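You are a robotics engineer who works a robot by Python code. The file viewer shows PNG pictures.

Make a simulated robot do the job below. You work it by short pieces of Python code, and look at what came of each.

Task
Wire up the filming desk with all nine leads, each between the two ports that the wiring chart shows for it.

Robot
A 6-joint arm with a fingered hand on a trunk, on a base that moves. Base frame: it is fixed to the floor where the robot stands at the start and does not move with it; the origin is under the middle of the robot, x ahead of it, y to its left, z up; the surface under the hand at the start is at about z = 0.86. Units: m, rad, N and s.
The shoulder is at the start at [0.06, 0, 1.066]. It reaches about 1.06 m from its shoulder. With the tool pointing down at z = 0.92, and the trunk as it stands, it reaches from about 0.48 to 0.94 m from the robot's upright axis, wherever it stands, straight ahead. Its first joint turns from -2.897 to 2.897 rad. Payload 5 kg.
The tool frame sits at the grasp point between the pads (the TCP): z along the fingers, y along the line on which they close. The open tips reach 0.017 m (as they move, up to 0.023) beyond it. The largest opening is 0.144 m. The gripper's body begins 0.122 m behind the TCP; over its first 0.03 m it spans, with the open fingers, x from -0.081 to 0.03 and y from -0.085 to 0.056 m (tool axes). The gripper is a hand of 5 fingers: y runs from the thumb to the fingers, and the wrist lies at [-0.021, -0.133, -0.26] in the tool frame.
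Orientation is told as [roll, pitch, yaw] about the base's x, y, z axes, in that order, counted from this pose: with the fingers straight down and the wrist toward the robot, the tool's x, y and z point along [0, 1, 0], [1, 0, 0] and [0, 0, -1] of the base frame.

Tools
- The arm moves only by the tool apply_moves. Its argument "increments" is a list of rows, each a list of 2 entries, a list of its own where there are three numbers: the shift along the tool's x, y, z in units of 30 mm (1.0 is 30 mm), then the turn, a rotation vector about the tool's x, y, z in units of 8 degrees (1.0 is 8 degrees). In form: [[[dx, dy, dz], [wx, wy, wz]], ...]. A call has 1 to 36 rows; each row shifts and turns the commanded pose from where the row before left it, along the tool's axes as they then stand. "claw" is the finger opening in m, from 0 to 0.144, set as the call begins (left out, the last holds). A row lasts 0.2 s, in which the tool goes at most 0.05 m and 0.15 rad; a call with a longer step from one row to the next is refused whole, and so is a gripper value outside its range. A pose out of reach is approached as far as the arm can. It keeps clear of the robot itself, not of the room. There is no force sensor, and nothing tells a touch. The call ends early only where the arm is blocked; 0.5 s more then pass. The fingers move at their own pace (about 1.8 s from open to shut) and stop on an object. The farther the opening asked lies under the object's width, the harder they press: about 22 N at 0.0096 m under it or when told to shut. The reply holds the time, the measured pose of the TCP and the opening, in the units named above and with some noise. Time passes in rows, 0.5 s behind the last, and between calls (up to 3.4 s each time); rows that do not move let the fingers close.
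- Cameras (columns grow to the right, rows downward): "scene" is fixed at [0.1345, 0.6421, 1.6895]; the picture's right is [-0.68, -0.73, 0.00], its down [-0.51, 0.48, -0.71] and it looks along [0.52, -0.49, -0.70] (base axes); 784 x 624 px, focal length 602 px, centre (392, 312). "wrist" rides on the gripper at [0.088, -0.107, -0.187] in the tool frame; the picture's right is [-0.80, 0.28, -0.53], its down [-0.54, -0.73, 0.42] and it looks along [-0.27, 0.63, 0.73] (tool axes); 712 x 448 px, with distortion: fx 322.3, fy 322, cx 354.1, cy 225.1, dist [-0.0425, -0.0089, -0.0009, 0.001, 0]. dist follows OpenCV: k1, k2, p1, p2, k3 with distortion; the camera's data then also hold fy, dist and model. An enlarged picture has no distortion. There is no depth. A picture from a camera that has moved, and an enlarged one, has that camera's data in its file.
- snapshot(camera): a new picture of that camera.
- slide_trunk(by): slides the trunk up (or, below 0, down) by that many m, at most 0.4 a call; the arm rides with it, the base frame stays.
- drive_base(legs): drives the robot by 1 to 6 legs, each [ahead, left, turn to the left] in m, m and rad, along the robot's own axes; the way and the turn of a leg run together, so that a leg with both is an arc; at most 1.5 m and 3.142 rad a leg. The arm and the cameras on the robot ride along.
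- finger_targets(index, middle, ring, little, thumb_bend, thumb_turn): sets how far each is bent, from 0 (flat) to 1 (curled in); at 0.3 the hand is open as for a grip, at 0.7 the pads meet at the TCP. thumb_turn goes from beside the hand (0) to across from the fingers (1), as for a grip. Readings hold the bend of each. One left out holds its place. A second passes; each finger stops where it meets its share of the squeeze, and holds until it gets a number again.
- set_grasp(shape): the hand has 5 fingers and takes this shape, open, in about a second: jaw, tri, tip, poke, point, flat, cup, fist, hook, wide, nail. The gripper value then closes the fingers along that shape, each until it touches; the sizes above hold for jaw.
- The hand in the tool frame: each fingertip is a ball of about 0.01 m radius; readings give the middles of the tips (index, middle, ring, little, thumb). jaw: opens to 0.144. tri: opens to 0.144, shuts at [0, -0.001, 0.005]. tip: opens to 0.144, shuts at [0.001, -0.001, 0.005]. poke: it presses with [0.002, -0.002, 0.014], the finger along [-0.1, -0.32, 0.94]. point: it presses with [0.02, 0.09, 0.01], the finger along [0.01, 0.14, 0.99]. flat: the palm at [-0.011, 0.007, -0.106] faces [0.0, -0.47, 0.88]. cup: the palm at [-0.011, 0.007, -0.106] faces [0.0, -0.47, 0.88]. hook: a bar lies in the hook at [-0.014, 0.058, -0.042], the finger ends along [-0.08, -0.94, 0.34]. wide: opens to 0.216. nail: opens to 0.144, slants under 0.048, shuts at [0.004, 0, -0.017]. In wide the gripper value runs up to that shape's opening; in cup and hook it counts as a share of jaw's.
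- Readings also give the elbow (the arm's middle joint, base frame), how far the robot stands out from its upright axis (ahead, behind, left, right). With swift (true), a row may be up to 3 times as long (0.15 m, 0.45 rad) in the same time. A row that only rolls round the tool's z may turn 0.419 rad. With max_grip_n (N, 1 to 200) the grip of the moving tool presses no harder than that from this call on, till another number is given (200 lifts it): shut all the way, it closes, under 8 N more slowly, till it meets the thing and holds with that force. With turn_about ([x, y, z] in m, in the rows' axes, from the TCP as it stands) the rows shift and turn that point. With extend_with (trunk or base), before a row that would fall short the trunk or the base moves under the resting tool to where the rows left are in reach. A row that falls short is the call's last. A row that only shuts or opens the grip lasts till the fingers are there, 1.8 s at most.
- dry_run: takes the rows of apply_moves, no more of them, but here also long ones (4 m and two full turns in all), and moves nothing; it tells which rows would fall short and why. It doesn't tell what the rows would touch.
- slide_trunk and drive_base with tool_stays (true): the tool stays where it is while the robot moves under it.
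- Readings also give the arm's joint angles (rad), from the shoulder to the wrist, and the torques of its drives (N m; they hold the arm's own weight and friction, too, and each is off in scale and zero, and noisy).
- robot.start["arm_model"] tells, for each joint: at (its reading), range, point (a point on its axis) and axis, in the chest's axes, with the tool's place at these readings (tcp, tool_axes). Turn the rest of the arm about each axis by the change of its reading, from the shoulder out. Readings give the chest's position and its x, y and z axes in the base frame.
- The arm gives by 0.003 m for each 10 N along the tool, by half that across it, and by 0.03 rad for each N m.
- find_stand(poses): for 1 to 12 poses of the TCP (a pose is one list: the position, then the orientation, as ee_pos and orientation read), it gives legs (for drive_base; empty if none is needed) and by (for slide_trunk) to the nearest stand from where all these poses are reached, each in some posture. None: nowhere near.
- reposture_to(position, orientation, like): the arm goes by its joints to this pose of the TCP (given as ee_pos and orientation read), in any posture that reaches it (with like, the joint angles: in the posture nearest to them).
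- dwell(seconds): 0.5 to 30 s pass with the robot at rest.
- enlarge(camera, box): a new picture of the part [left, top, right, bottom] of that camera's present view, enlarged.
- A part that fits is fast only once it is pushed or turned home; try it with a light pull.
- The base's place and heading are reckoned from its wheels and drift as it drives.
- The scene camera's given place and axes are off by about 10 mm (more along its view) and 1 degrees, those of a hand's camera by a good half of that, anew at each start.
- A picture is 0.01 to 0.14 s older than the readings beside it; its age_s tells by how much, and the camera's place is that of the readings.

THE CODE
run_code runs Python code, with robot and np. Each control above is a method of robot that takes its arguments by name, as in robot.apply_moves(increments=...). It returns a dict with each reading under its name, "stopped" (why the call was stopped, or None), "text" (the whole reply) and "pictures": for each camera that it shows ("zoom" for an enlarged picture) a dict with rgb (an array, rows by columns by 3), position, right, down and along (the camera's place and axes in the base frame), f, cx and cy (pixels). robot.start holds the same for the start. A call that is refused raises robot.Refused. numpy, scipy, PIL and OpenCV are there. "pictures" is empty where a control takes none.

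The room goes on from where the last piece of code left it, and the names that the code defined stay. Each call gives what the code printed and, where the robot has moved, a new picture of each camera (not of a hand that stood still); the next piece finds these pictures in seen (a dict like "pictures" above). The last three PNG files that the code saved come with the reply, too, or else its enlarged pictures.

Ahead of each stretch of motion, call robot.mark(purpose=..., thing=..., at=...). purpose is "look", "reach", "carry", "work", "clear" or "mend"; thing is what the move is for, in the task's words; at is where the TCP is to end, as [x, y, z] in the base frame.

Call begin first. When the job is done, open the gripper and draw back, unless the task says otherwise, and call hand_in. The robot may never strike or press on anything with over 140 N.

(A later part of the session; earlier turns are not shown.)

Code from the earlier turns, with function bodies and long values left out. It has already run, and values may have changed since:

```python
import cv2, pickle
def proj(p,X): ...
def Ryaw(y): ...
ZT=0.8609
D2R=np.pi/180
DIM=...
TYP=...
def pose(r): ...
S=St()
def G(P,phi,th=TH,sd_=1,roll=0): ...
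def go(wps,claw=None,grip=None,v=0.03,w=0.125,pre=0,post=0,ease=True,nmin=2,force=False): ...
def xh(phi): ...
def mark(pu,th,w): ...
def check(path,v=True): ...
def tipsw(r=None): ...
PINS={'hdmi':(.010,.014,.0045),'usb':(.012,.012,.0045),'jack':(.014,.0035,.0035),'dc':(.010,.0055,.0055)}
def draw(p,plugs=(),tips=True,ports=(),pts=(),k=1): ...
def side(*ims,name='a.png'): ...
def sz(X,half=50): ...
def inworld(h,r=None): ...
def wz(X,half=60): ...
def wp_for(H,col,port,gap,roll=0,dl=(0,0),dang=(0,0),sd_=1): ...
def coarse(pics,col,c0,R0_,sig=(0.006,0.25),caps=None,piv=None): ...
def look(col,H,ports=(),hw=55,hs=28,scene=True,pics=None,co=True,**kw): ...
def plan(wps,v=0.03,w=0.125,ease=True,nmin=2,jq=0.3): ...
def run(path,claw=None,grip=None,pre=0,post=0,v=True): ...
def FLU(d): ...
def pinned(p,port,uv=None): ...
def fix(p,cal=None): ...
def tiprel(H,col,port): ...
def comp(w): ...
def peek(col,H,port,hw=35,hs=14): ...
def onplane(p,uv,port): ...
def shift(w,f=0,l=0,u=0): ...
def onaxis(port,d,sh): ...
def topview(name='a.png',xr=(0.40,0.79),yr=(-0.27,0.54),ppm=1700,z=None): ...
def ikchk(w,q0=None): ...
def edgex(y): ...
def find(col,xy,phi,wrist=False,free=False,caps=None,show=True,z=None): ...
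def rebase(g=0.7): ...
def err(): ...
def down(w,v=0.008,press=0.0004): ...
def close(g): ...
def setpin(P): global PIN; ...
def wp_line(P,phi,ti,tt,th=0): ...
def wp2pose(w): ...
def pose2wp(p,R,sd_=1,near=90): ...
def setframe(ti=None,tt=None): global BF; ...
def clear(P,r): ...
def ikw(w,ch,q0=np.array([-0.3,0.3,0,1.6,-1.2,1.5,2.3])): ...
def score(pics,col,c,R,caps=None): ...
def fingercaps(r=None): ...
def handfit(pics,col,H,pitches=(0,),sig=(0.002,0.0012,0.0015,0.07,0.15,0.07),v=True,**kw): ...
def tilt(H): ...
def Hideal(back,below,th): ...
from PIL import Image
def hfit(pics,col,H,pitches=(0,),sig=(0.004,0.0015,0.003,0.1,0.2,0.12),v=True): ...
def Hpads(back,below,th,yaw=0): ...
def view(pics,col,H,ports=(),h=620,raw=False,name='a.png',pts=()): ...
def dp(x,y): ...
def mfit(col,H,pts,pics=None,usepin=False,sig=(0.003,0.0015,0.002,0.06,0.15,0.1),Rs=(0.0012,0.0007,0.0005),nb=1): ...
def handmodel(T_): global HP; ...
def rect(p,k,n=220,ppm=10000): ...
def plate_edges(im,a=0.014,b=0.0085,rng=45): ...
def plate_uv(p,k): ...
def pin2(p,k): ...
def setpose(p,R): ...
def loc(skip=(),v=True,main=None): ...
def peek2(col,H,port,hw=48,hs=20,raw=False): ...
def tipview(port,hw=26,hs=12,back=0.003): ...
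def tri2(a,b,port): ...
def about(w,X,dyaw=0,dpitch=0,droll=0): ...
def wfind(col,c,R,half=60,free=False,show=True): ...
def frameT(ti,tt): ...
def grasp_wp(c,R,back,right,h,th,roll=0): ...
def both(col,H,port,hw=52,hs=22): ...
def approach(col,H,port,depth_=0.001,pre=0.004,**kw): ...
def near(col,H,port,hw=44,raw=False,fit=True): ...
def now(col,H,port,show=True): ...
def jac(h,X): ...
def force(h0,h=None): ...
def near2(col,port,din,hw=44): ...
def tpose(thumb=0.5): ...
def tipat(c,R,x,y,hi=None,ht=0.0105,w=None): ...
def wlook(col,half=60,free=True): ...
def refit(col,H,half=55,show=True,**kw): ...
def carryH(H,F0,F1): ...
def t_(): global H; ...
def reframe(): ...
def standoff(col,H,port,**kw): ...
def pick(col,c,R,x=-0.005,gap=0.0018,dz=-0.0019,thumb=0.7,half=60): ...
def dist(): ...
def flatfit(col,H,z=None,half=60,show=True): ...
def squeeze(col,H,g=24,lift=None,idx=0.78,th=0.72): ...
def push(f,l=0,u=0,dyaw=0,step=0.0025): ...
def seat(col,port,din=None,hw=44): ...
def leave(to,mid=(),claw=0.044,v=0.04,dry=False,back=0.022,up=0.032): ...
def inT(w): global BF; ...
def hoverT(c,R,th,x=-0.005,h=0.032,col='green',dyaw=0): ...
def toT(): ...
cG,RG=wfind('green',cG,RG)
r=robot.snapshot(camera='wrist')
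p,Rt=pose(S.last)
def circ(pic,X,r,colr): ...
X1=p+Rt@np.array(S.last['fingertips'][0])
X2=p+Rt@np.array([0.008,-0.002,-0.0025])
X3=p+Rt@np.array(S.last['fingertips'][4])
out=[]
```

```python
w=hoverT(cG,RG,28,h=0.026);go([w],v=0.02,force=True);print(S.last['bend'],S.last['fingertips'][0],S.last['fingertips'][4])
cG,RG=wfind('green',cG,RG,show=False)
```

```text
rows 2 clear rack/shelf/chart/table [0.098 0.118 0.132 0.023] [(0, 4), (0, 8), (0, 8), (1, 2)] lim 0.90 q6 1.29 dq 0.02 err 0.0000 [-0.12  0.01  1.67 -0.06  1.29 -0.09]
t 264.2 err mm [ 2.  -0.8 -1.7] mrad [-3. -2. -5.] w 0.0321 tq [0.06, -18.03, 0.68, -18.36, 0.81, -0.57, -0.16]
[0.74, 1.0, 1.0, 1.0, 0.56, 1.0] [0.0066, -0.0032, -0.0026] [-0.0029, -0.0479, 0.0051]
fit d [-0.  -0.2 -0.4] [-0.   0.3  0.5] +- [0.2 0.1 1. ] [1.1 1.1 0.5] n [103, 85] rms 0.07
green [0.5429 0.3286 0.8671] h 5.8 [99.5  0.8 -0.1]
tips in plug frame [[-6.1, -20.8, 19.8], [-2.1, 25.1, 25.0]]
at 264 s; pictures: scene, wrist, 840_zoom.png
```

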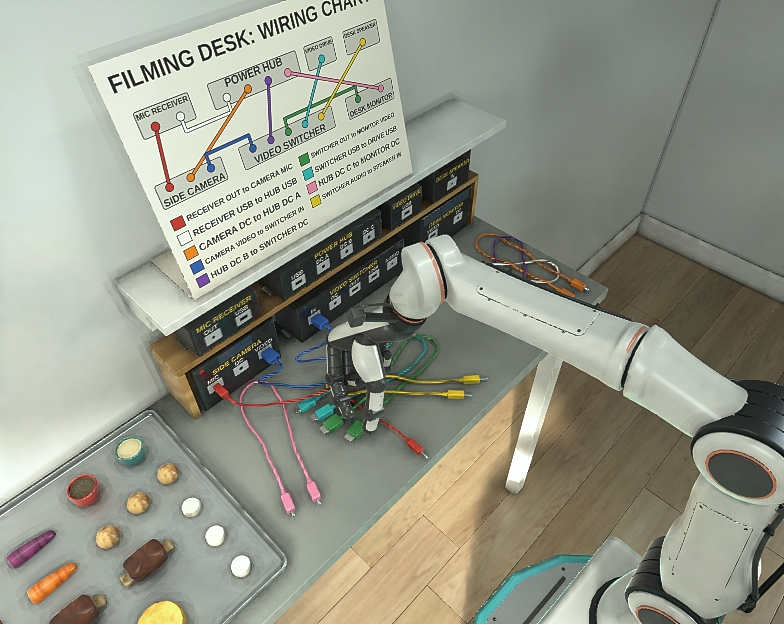

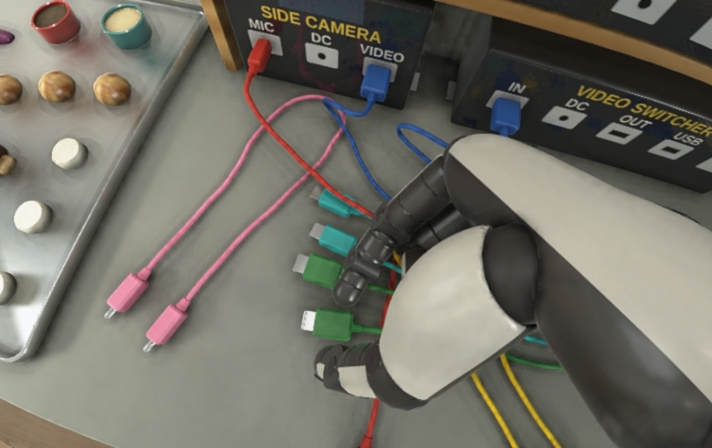

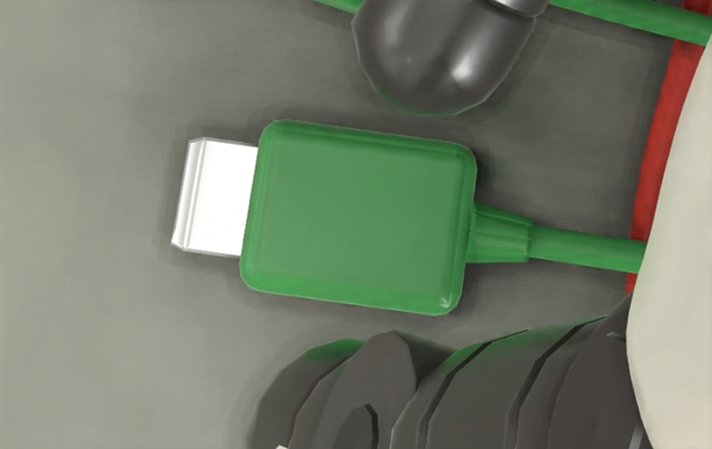

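```python
h0=S.last;H=pick('green',cG,RG,x=-0.0055);print(dist())
```

```text
rows 4 clear rack/shelf/chart/table [0.098 0.123 0.137 0.007] [(3, 4), (0, 8), (0, 8), (3, 2)] lim 0.86 q6 1.25 dq 0.02 err 0.0000 [-0.12  0.02  1.7  -0.04  1.25 -0.09]
t 265.5 err mm [ 3.3 -2.8  0.9] mrad [-3. -2. -5.] w 0.0319 tq [-0.7, -17.87, 0.58, -17.49, 0.85, -0.76, -0.23]
[ 0.8  0.9 -1.7] [13.7 17.8]
267.0 [0.0074, -0.0015, -0.0024] [-0.0037, -0.0358, 0.0069] [0.74, 1.0, 1.0, 1.0, 0.68, 1.0] [ 1.9 -0.3 -5.7] [11.3 10.9]
fit d [-0.2 -0.2 -0.3] [0.2 0.6 0.3] +- [0.2 0.2 1. ] [1.4 1.6 0.7] n [61, 84] rms 0.08
green [0.5482 0.3304 0.8666] h 5.3 [98.2  0.6  0.1]
tips in plug frame (mm) [[-4.6, -18.0, 6.0], [-4.0, 19.2, 5.5]]
tilt 28.6
37.2
at 267 s; pictures: scene, wrist, a.png
```

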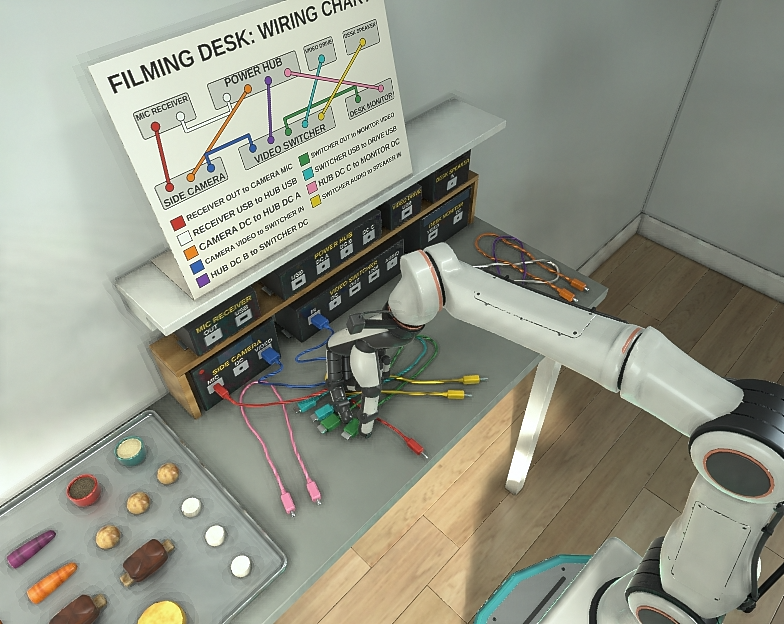

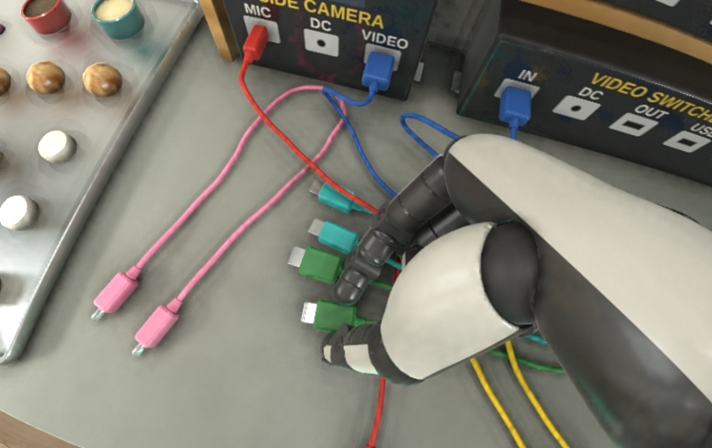

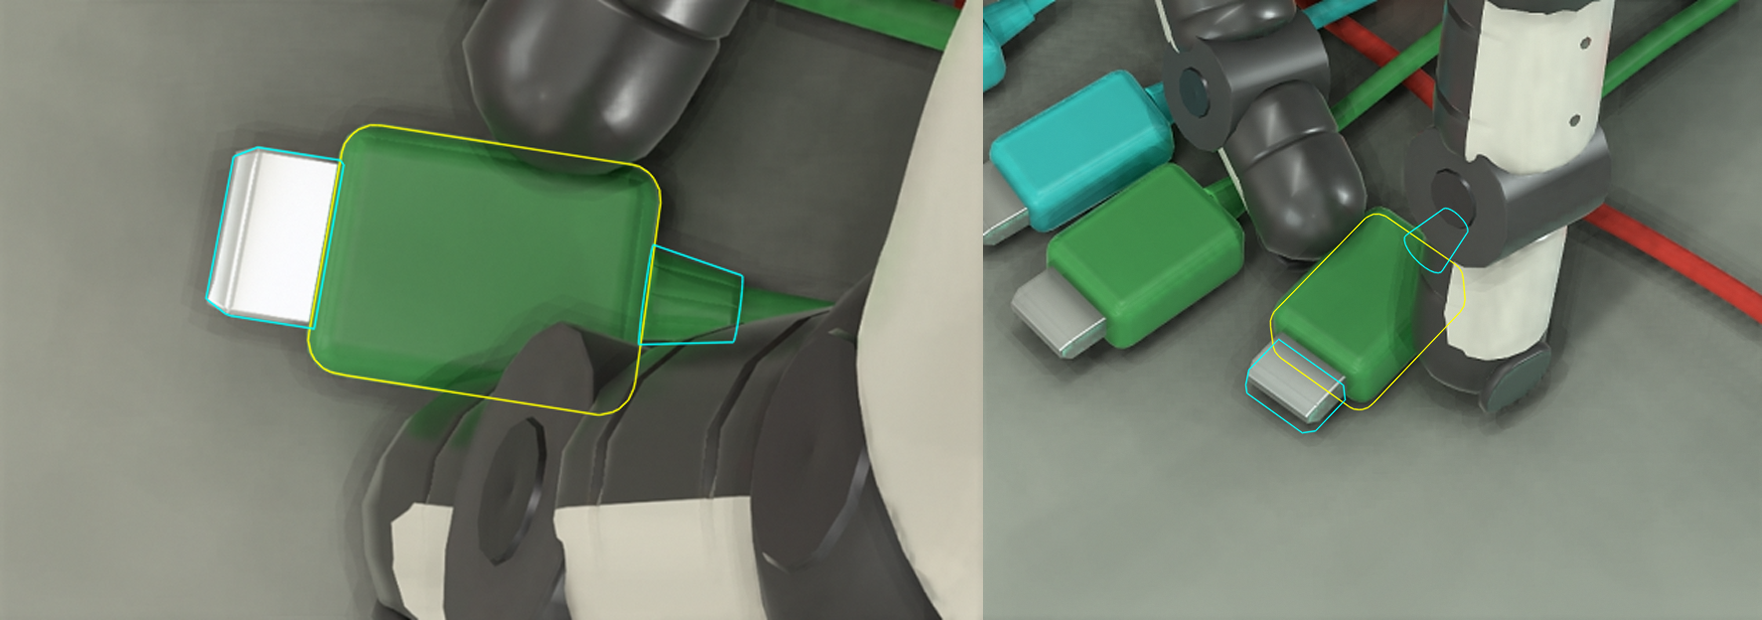

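```python
w=S.w.copy();w[2]-=0.004;go([w],v=0.003,force=True);print(force(h0)[0],(1000*(tipsw()[[0,4],2]-ZT)).round(1),dist(),S.last['fingertips'][0],S.last['fingertips'][4])
H=flatfit('green',H)
```

```text
rows 2 clear rack/shelf/chart/table [0.098 0.129 0.144 0.003] [(0, 4), (0, 8), (1, 36), (1, 2)] lim 0.85 q6 1.24 dq 0.01 err 0.0000 [-0.12  0.02  1.71 -0.03  1.24 -0.09]
t 268.2 err mm [ 1.4 -0.4  3.7] mrad [ 1. -0. -5.] w 0.0225 tq [0.23, -13.55, 0.56, -14.83, -0.39, -0.89, -0.48]
[ 0.5 -0.7 -8.4] [9.8 9.9] 37.4 [0.0061, -0.0016, -0.0015] [-0.0053, -0.0361, 0.0072]
fit d [-0.2 -0.  -0. ] [ 0.4  0.5 -0.4] +- [0.1 0.2 0.9] [1.4 1.6 0.8] n [63, 84] rms 0.08
green [0.5472 0.3297 0.8671] h 5.8 [98.6  0.5  0.4]
tips in plug frame (mm) [[-5.4, -17.9, 4.1], [-5.1, 19.5, 3.9]]
tilt 28.6
at 269 s; pictures: scene, wrist, a.png
```

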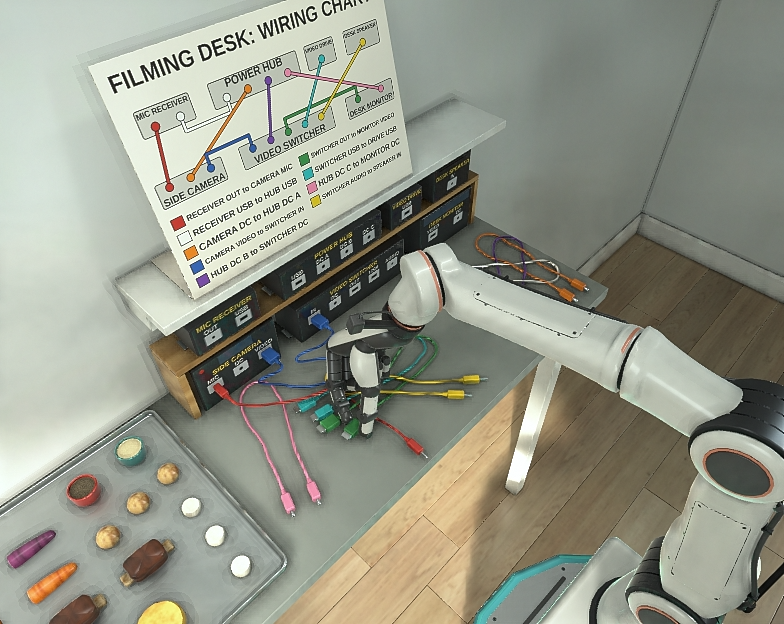

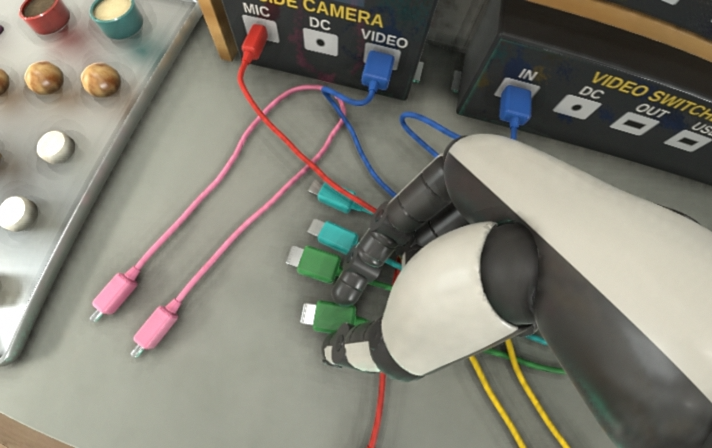

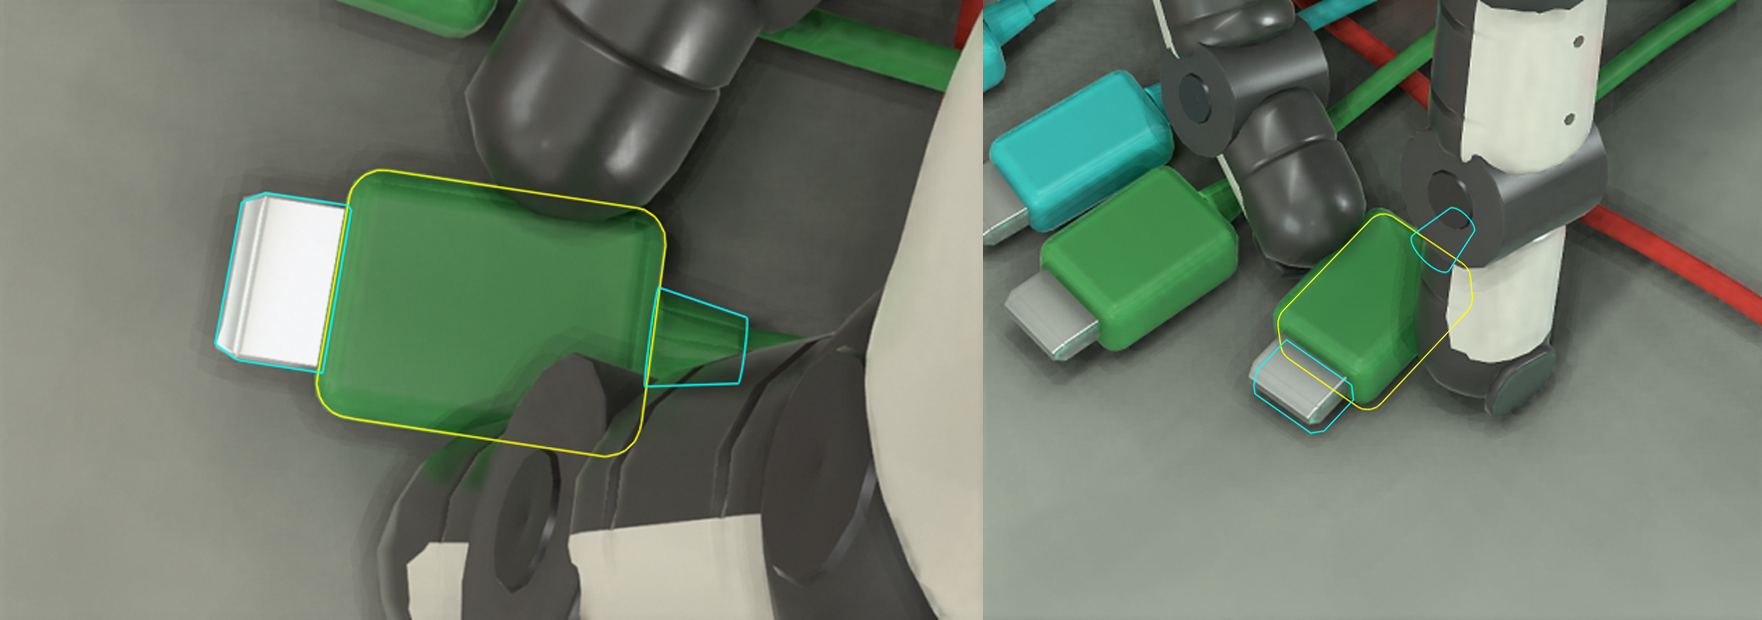

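```python
cG1,RG1=find('green',(0.578,0.349),88.8,show=False);i2=S.ims[0]
cT2,RT2=find('teal',(0.6044,0.3446),83,show=False);i3=S.ims[0]
cT1,RT1=find('teal',(0.638,0.357),75,show=False,free=True);i4=S.ims[0]
side(i2,i3,i4)
def sdplug(P,col,c,R):
    "distance of the points P from a plug (body, pin, relief, first 4 cm of lead)"
    L,Wd,Ht,rr=DIM[TYP[col]];Q=(np.atleast_2d(P)-c)@R
    def box(Q,cc,h,r): q=np.abs(Q-cc)-(np.array(h)-r);return np.linalg.norm(np.maximum(q,0),axis=1)+np.minimum(q.max(1),0)-r
    pl,pw,ph=PINS[TYP[col]]
    d=np.minimum(box(Q,[0,0,0],[L/2,Wd/2,Ht/2],rr),box(Q,[L/2+pl/2,0,0],[pl/2,pw/2,ph/2],0.0005))
    d=np.minimum(d,box(Q,[-L/2-0.004,0,0],[0.005,0.0035,0.0035],0.003));return np.minimum(d,box(Q,[-L/2-0.025,0,-0.001],[0.02,0.002,0.002],0.002))
def ballh(xy,obs,r=0.0098):
    z=np.arange(0.030,0.0095,-0.00025);P=np.c_[np.tile(xy,(len(z),1)),ZT+z];d=np.min([sdplug(P,*o) for o in obs],0);k=np.where(d<r)[0]
    return z[k[0]] if len(k) else 0.0095
def pedestal(obs,ph,xy,half=0.019):
    "ball heights over the axis of a plug resting on obs[0]; how far the rest reaches behind / ahead of the pinch"
    hs=[ballh(np.array(xy)+sg*half*xh(ph+90)[:2],obs)-0.018 for sg in(-1,1)]
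    t=np.arange(-0.009,0.02,0.001);P=np.r_[xy,ZT+0.012]+t[:,None]*xh(ph);on=np.min([sdplug(P,*o) for o in obs],0)<0.0006
    return np.round(1000*np.array(hs),1),(round(1000*t[on].min()),round(1000*t[on].max())) if on.any() else None
obs=[('green',cG1,RG1),('teal',cT2,RT2),('teal',cT1,RT1)]
for ph in(100,85,70,55,40,25,10,0):
    best=[]
    for dx in np.arange(-0.008,0.0081,0.002):
        for dy in np.arange(-0.012,0.0141,0.002):
            hs,sp=pedestal(obs,ph,cG1[:2]+[dx,dy])
            if sp and sp[0]<=-6 and sp[1]>=3: best.append((hs.max(),round(dx*1000),round(dy*1000),hs.tolist(),sp))
    print(ph,sorted(best)[:3])
```

```text
green [0.5818 0.3511 0.8672] [86.6 -0.1  0. ] d 0.164
teal [0.6048 0.3447 0.8672] [82.9 -0.   0. ] d 0.141
teal [0.6364 0.3553 0.8678] [80.3  3.4 -9.7] d 0.109
100 [(np.float64(0.2), -2, 10, [0.2, -8.5], (-9, 3)), (np.float64(0.7), 0, 10, [0.7, -3.8], (-9, 3)), (np.float64(1.5), -4, 10, [1.5, -8.5], (-9, 3))]
85 [(np.float64(2.5), -6, -4, [2.5, -8.5], (-8, 17)), (np.float64(2.5), -6, -2, [2.5, -8.5], (-9, 15)), (np.float64(2.5), -6, 0, [2.5, -8.5], (-9, 13))]
70 [(np.float64(2.5), -6, -6, [2.5, -8.5], (-6, 19)), (np.float64(2.5), -6, -4, [2.5, -8.5], (-8, 18)), (np.float64(2.5), -4, 8, [2.5, -8.5], (-9, 5))]
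55 [(np.float64(2.0), -6, -6, [2.0, -8.5], (-6, 19)), (np.float64(2.5), -4, -6, [2.5, -6.0], (-7, 19)), (np.float64(2.5), -4, -4, [2.5, -6.5], (-9, 19))]
40 [(np.float64(-0.3), -4, -8, [-1.5, -0.3], (-6, 17)), (np.float64(-0.3), -4, -6, [-0.3, -0.3], (-7, 17)), (np.float64(1.5), -4, -4, [1.5, -0.5], (-7, 18))]
25 [(np.float64(2.0), -4, -2, [1.0, 2.0], (-6, 15)), (np.float64(2.2), -4, 0, [2.2, 1.0], (-6, 15)), (np.float64(2.2), -2, 0, [2.2, 1.7], (-8, 12))]
10 [(np.float64(1.0), 6, 0, [1.0, 1.0], (-9, 19)), (np.float64(1.2), -2, 0, [1.2, 1.2], (-7, 11)), (np.float64(1.2), 0, 0, [1.2, 1.2], (-9, 19))]
0 [(np.float64(1.0), 0, 0, [1.0, 1.0], (-9, 19)), (np.float64(1.0), 2, 0, [1.0, 0.7], (-9, 19)), (np.float64(1.0), 4, 0, [1.0, 0.7], (-9, 19))]
at 269 s; pictures: a.png
```

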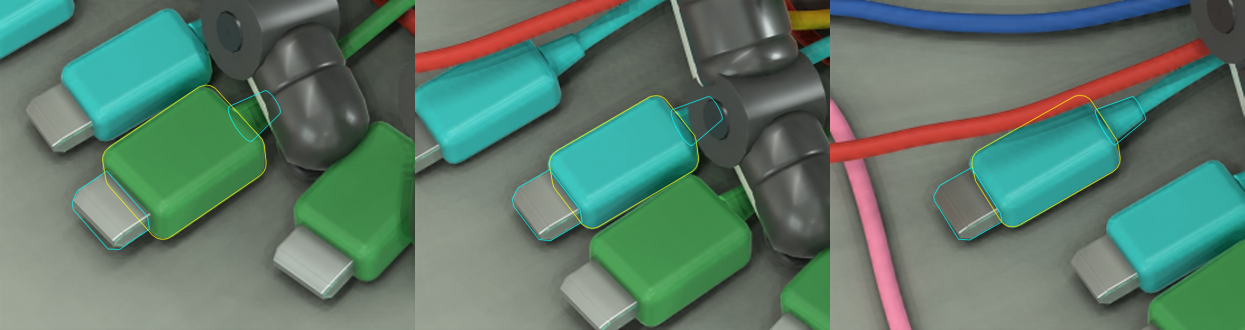

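```python
reframe();print(S.w)
pa,_=pose(S.last);w0=S.w.copy()
tg=G(np.r_[cG1[:2]+[-0.002,0.0095],ZT+0.0275],98,38.5,1,0)
mark('carry','green lead',tg)
w1=w0.copy();w1[:3]+=[0.001,0.002,0.018];w1[4]=30
w2=(w0+tg)/2;w2[2]=ZT+0.031;w2[4]=35
go([w1,w2,tg],v=0.012,force=True);print(dist(),S.last['fingertips'][0],S.last['fingertips'][4])
H=refit('green',H,pitches=(-8,0,8));ia=Image.open('a.png');ia.save('b.png')
cG1,RG1=find('green',cG1[:2],87)
```

```text
[ 0.5458  0.3248  0.8674 98.4222 27.7162  1.      0.1497]
rows 8 clear rack/shelf/chart/table [0.062 0.095 0.106 0.009] [(7, 4), (7, 8), (7, 36), (0, 9)] lim 0.86 q6 1.25 dq 0.05 err 0.0000 [-0.09  0.12  1.6   0.16  1.27 -0.15]
t 271.1 err mm [2.5 0.7 0.3] mrad [-7. -0.  1.] w 0.0225 tq [-0.25, -21.04, 0.63, -18.46, 1.48, -0.37, -0.28]
38.3 [0.008, -0.0011, -0.0006] [-0.0089, -0.0346, 0.0069]
starts [(0.99, [108.3, -4.1, -3.2]), (0.99, [108.2, -3.9, -2.7]), (0.99, [108.2, -2.4, -1.4])]
plug [0.5827 0.3658 0.8845] [108.2  -2.4  -1.4] tilt in hand 35.6
tips in plug frame (mm) [[-5.3, -17.9, 4.5], [-3.9, 20.3, 3.0]]
green [0.5908 0.3579 0.8673] [121.2   0.1  -0. ] d 0.155
at 271 s; pictures: scene, wrist, b.png, a.png
```

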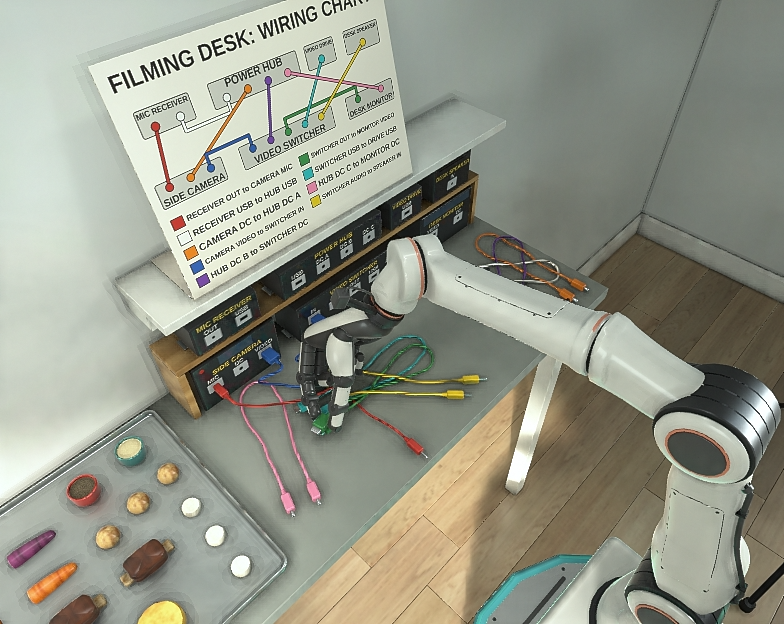

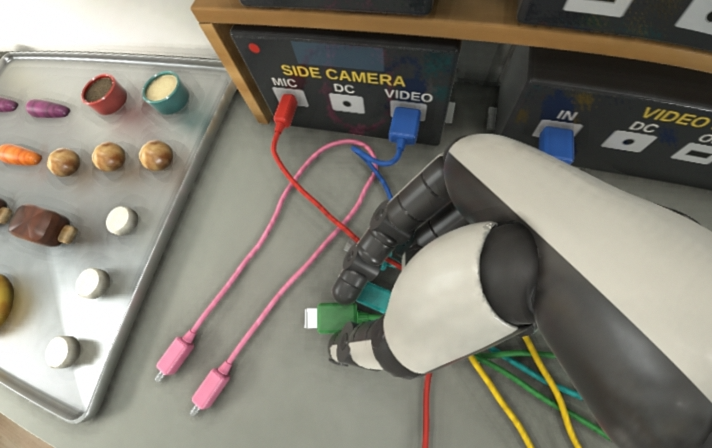

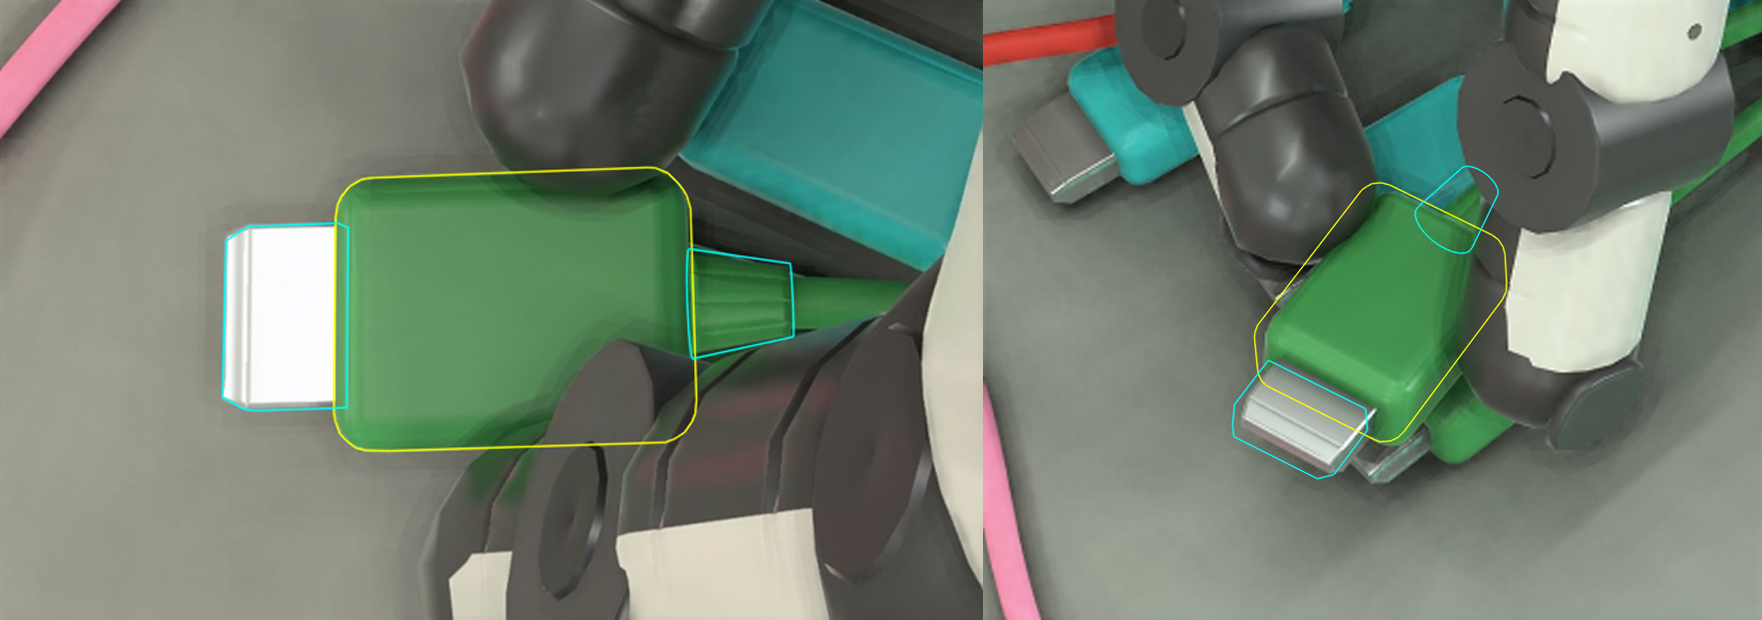

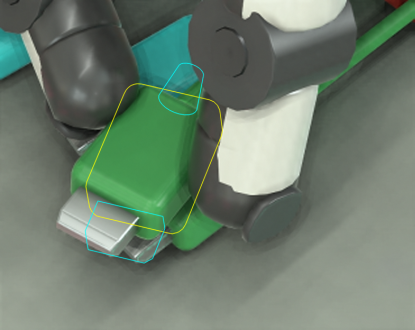

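```python
pic=sz(np.r_[0.578,0.358,ZT+0.008],26)
ims=[]
for c_,ph in(((0.5818,0.3511),86.6),((0.5781,0.3479),88.8)):
    ims.append(draw(pic,[('green',np.r_[c_,ZT+0.006],Ryaw(ph*D2R)),('teal',cT2,RT2)],tips=False))
side(*ims);print(tipsw()[[0,4]],S.w)
```

```text
[[0.6013 0.3661 0.8892]
 [0.5646 0.3556 0.8869]] [ 0.5798  0.3606  0.8887 98.     38.5     1.      0.    ]
at 271 s; pictures: a.png
```

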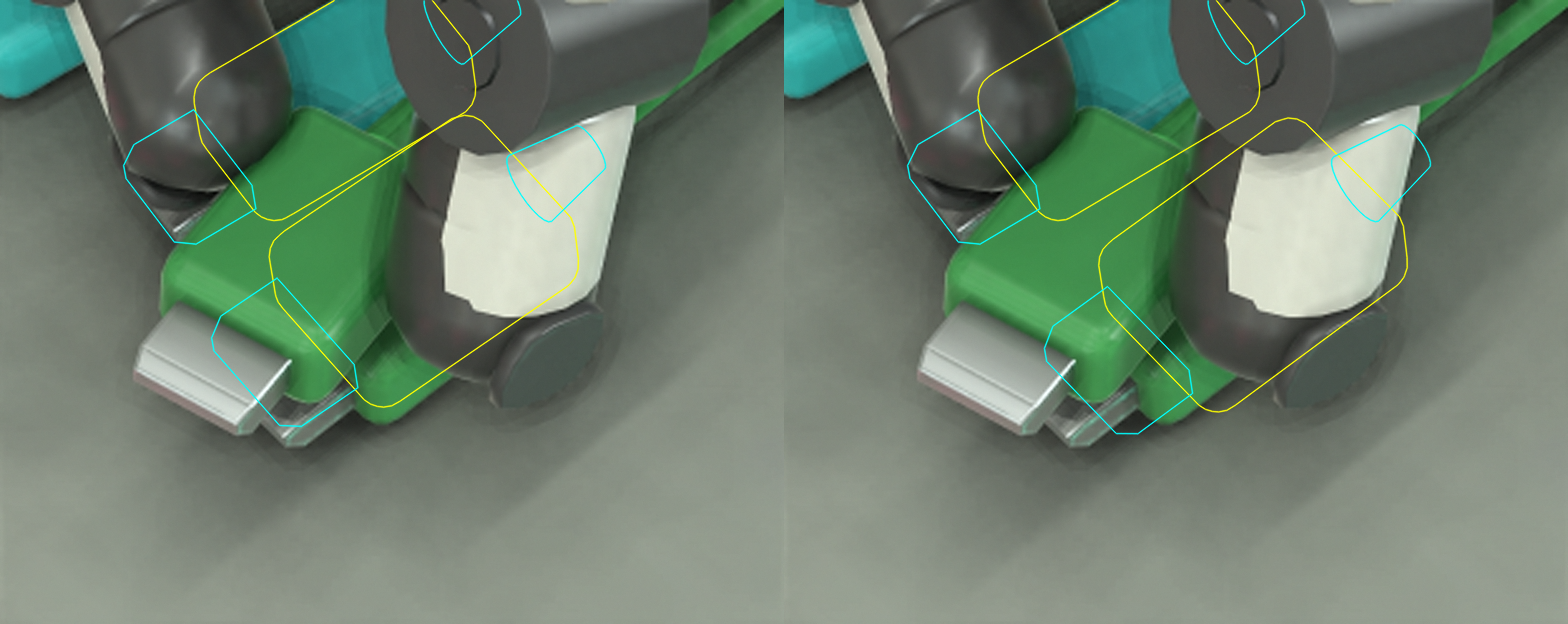

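```python
h0=S.last;w=S.w.copy();w[0]-=0.0015;w[2]=ZT+0.0148;w[4]=39.5
go([w],v=0.004,force=True);print(force(h0)[0],(1000*(tipsw()[[0,4],2]-ZT)).round(1),dist(),S.last['fingertips'][0],S.last['fingertips'][4])
H=flatfit('green',H,z=0.018)
```

```text
rows 5 clear rack/shelf/chart/table [ 0.062  0.097  0.106 -0.   ] [(0, 4), (0, 8), (0, 36), (4, 11)] lim 0.93 q6 1.24 dq 0.01 err 0.0000 [-0.08  0.12  1.64  0.21  1.24 -0.17]
t 272.6 err mm [ 2.3 -1.6  4.6] mrad [ 1. -3. -0.] w 0.0217 tq [-0.66, -14.8, 1.19, -12.55, -0.67, -0.19, -0.85]
[ -3.8  -0.5 -11.4] [20.3 17.2] 35.3 [0.0076, -0.0023, -0.0012] [-0.0074, -0.0332, 0.007]
fit d [-0.2 -0.2 -0.3] [-0.   0.8  0.1] +- [0.3 0.2 1. ] [1.5 1.5 0.8] n [62, 79] rms 0.1
green [0.5809 0.3636 0.8787] h 17.5 [104.9   0.6  -0.2]
tips in plug frame (mm) [[-5.2, -17.0, 2.7], [-4.4, 18.2, -0.2]]
tilt 40.1
at 273 s; pictures: scene, wrist, a.png
```

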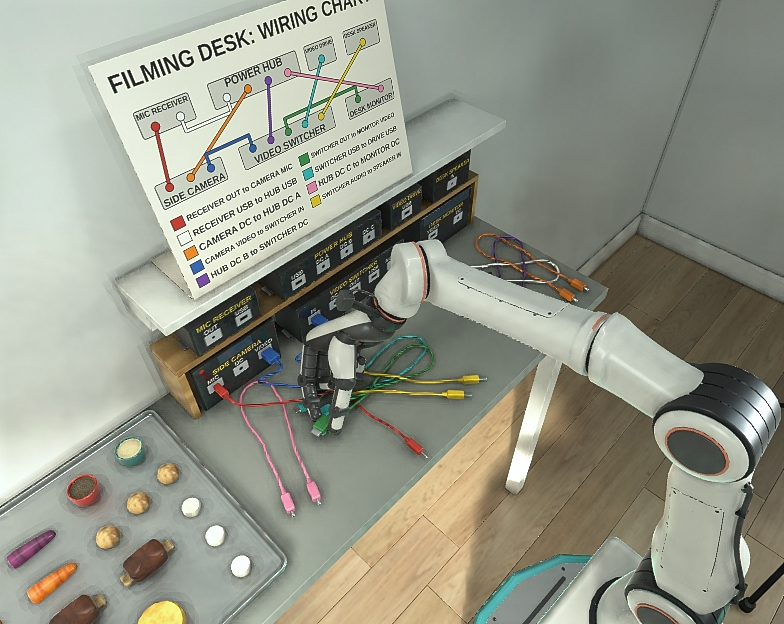

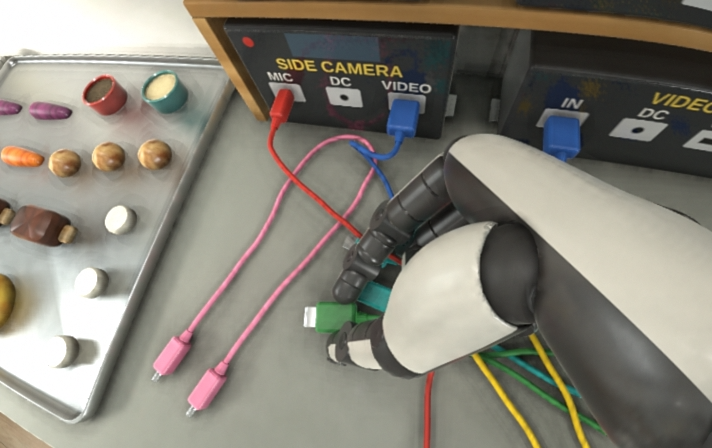

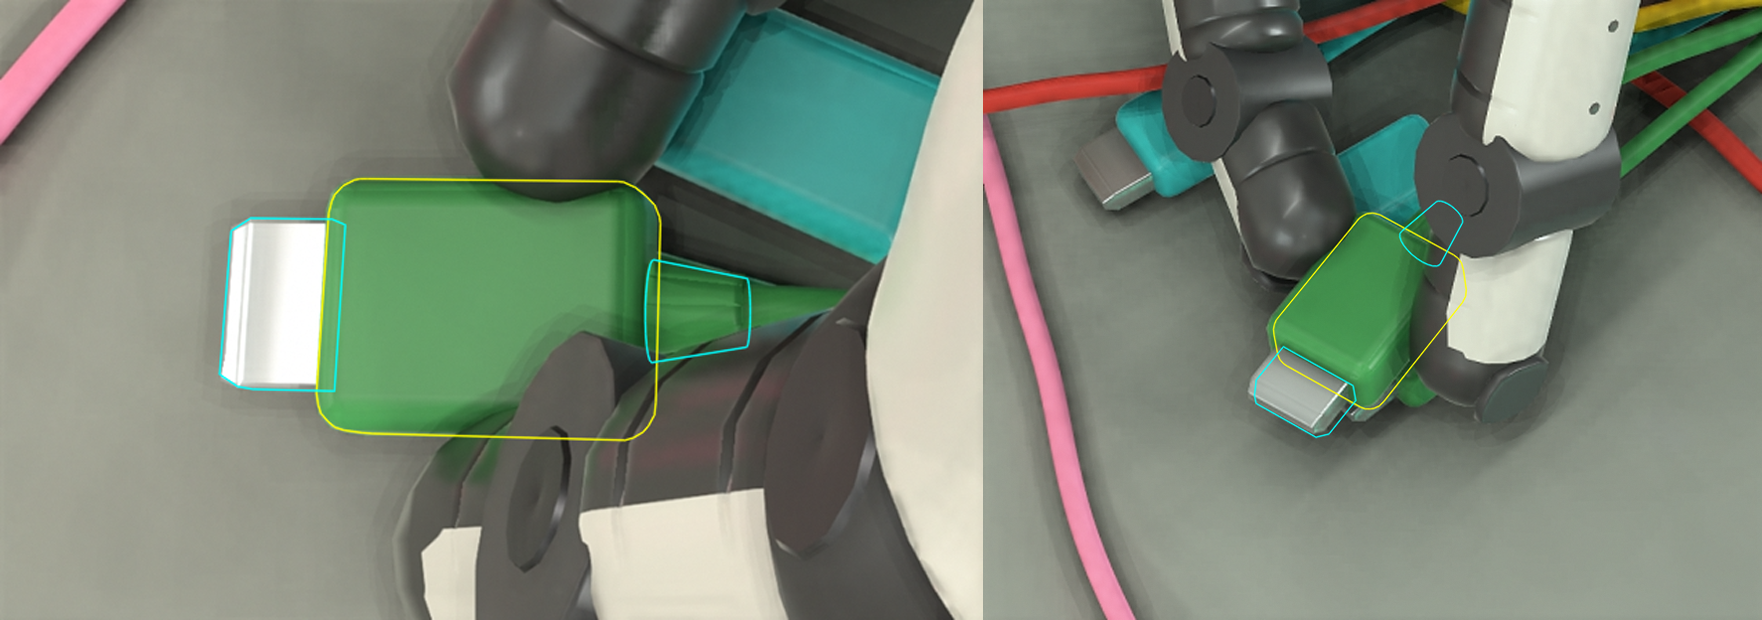

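```python
w=S.w.copy();w[2]=ZT+0.034
H=squeeze('green',H,24,lift=w)
```

```text
rows 2 clear rack/shelf/chart/table [0.063 0.093 0.107 0.009] [(0, 4), (1, 8), (0, 36), (0, 11)] lim 0.95 q6 1.26 dq 0.02 err 0.0000 [-0.08  0.12  1.6   0.18  1.29 -0.16]
t 273.4 err mm [ 1.2 -0.5 -1.2] mrad [-3. -2. -1.] w 0.0204 tq [-0.48, -20.46, 0.65, -18.9, 1.69, -0.35, -0.32]
274.5 [0.0096, 0.0136, 0.0038] [0.0004, -0.0202, 0.0062] [0.69, 1.0, 1.0, 1.0, 0.7, 1.0] 35.1
starts [(0.67, [103.7, 1.2, 7.4]), (0.7, [103.4, 3.6, 7.7]), (0.71, [103.1, 5.9, 9.5])]
plug [0.5922 0.3689 0.8915] [103.1   5.9   9.5] tilt in hand 45.2
tips in plug frame (mm) [[-3.5, -19.3, -2.7], [-3.2, 15.8, -2.9]]
at 275 s; pictures: scene, wrist, a.png
```

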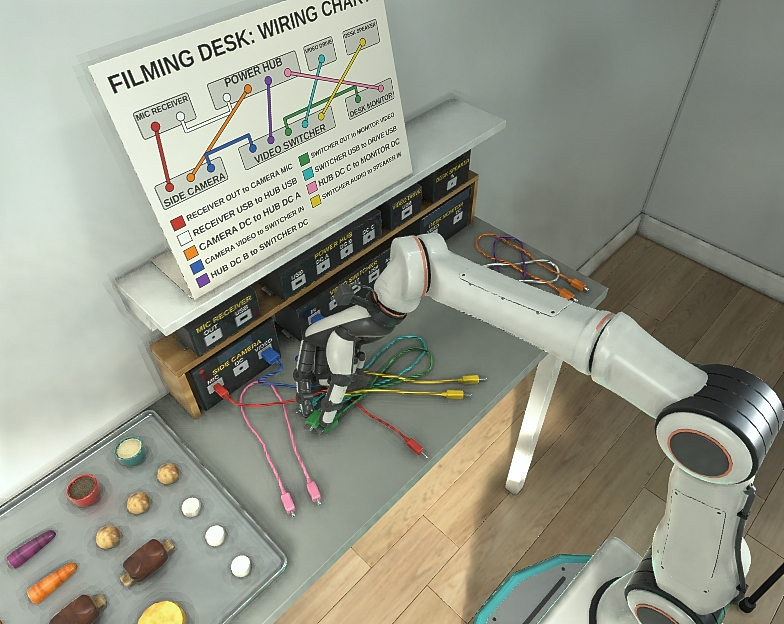

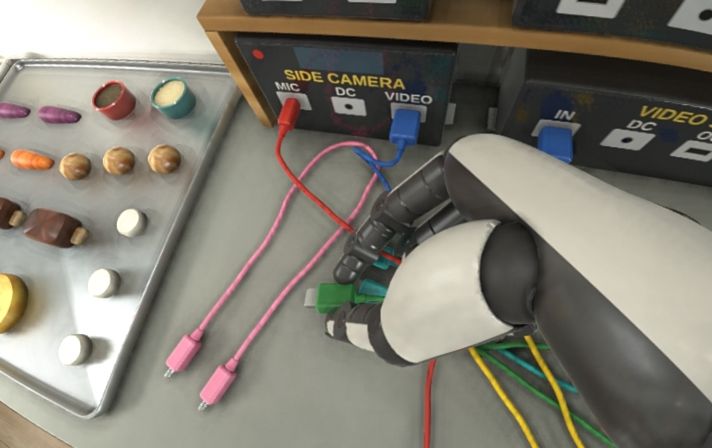

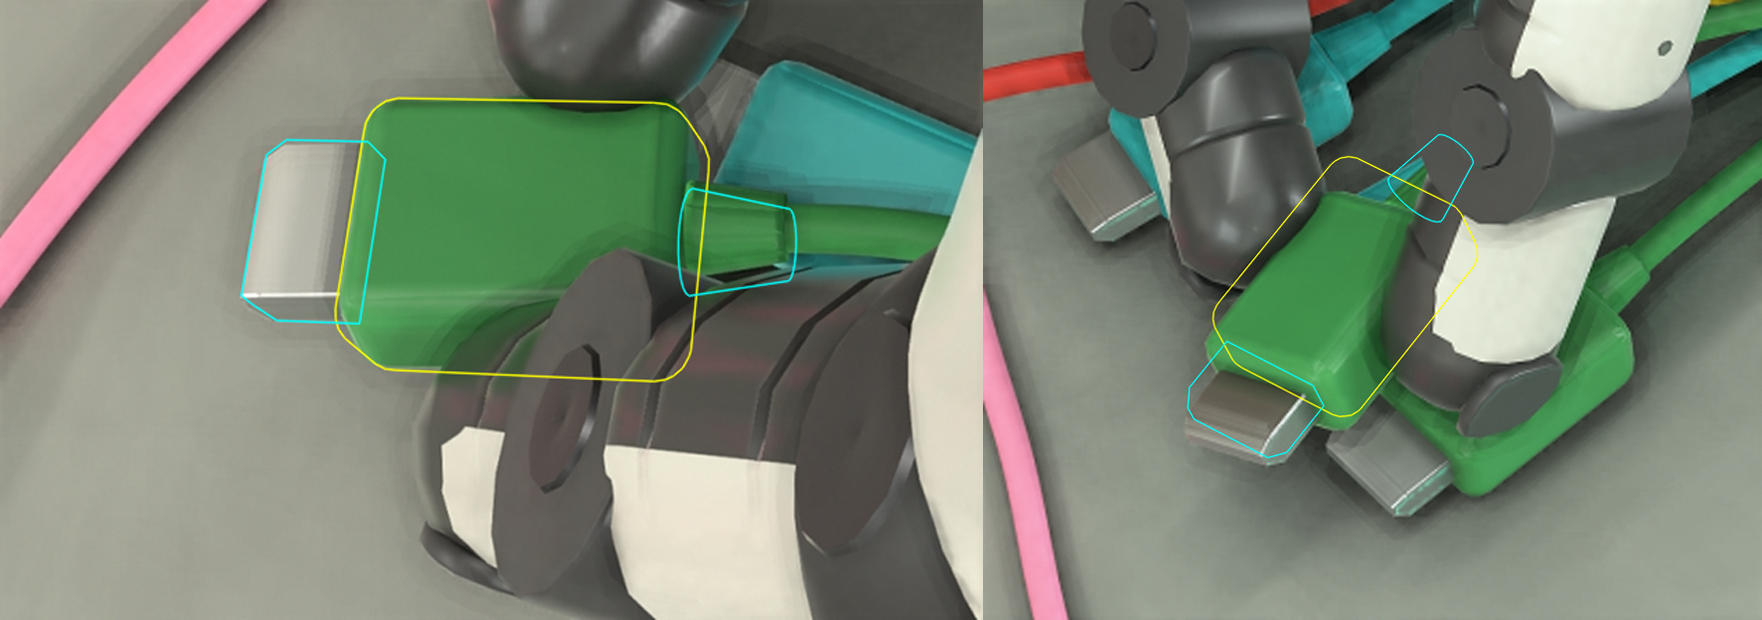

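```python
c,R=inworld(H);pics=[wz(c,55),sz(c,26)]
H=hfit(pics,'green',H,pitches=(-3,2,7),sig=(0.003,0.003,0.003,0.1,0.1,0.1));view(pics,'green',H)
reframe();print(S.w)
ws=wp_for(H,'green','sw_out',0.012);print(ws)
mid=[G([0.605,0.33,ZT+0.07],88,41,1,ws[6]*0.2),G([0.635,0.235,ZT+0.085],48,43,1,ws[6]*0.6),shift(ws,-0.03,0.008,0.014)+np.array([0,0,0,7,0,0,0])]
path=plan(mid+[ws],v=0.025,w=0.11);check(path)
```

```text
starts [(0.83, [105.4, -0.6, 20.5]), (0.83, [105.3, -0.5, 20.6]), (0.83, [105.2, -0.3, 20.8])]
plug [0.593  0.3701 0.8866] [105.3  -0.5  20.6] tilt in hand 38.8
tips in plug frame (mm) [[-5.7, -16.4, 5.5], [-3.5, 17.9, -1.4]]
[  0.5929   0.366    0.8904 101.7298  39.3394   1.       9.2983]
[  0.7145   0.1441   0.9094  -1.3268  40.0011   1.     -11.4027]
rows 20 clear rack/shelf/chart/table [0.026 0.024 0.033 0.028] [(19, 1), (19, 18), (19, 18), (0, 11)] lim 0.60 q6 0.70 dq 0.23 err 0.0000 [-0.31  0.18  1.58 -1.36  1.51  2.12]
at 275 s; pictures: a.png
```

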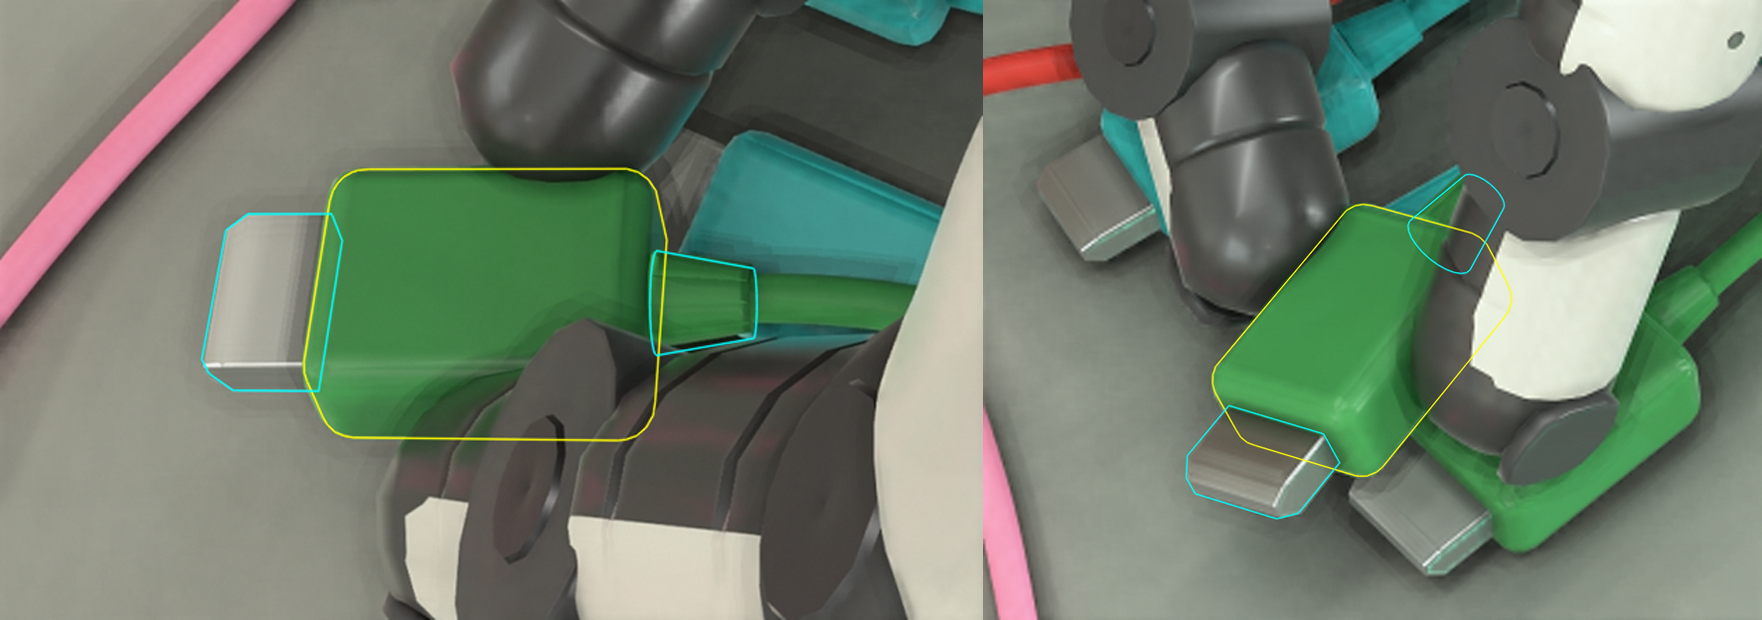

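```python
cG1,RG1=find('green',(0.5809,0.352),88,show=False);print(cG1)
pic=sz(np.r_[0.585,0.358,ZT+0.008],30)
side(draw(pic,[('green',cG1,RG1),('teal',cT2,RT2)],tips=False),draw(pic,[('green',np.r_[0.5809,0.352,ZT+0.006],Ryaw(88*D2R))],tips=False))
obs=[('green',cG1,RG1),('teal',cT2,RT2),('teal',cT1,RT1)]
for ph in(105,112,120,130):
    for dx,dy in((-2,8),(-2,10),(0,8),(0,6),(-4,8)): print(ph,dx,dy,pedestal(obs,ph,cG1[:2]+[dx/1000,dy/1000],0.0175))
```

```text
green [0.5834 0.354  0.8672] [91.6 -0.  -0. ] d 0.162
[0.5834 0.354  0.8672]
105 -2 8 (array([ 1. , -3.3]), (-9, 5))
105 -2 10 (array([ 0.5, -3.3]), (-9, 3))
105 0 8 (array([-0.3, -0.5]), (-9, 5))
105 0 6 (array([ 0.5, -0.5]), (-9, 7))
105 -4 8 (array([ 2.2, -8.5]), (-9, 5))
112 -2 8 (array([ 1. , -2.3]), (-9, 5))
112 -2 10 (array([-0. , -2.3]), (-9, 3))
112 0 8 (array([-0.5,  0.2]), (-9, 5))
112 0 6 (array([-0.3,  0.2]), (-9, 7))
112 -4 8 (array([ 2. , -8.5]), (-9, 5))
120 -2 8 (array([ 0.7, -0.8]), (-9, 5))
120 -2 10 (array([-0.8, -0.8]), (-9, 3))
120 0 8 (array([-0.8,  1. ]), (-9, 5))
120 0 6 (array([0.2, 1. ]), (-9, 7))
120 -4 8 (array([ 1.7, -4. ]), (-9, 5))
130 -2 8 (array([-0.3,  0.7]), (-9, 6))
130 -2 10 (array([-1.8,  0.7]), (-9, 3))
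130 0 8 (array([-1.5,  2.2]), (-9, 6))
130 0 6 (array([0.2, 2. ]), (-9, 8))
130 -4 8 (array([ 0.5, -1.3]), (-9, 6))
at 275 s; pictures: a.png
```

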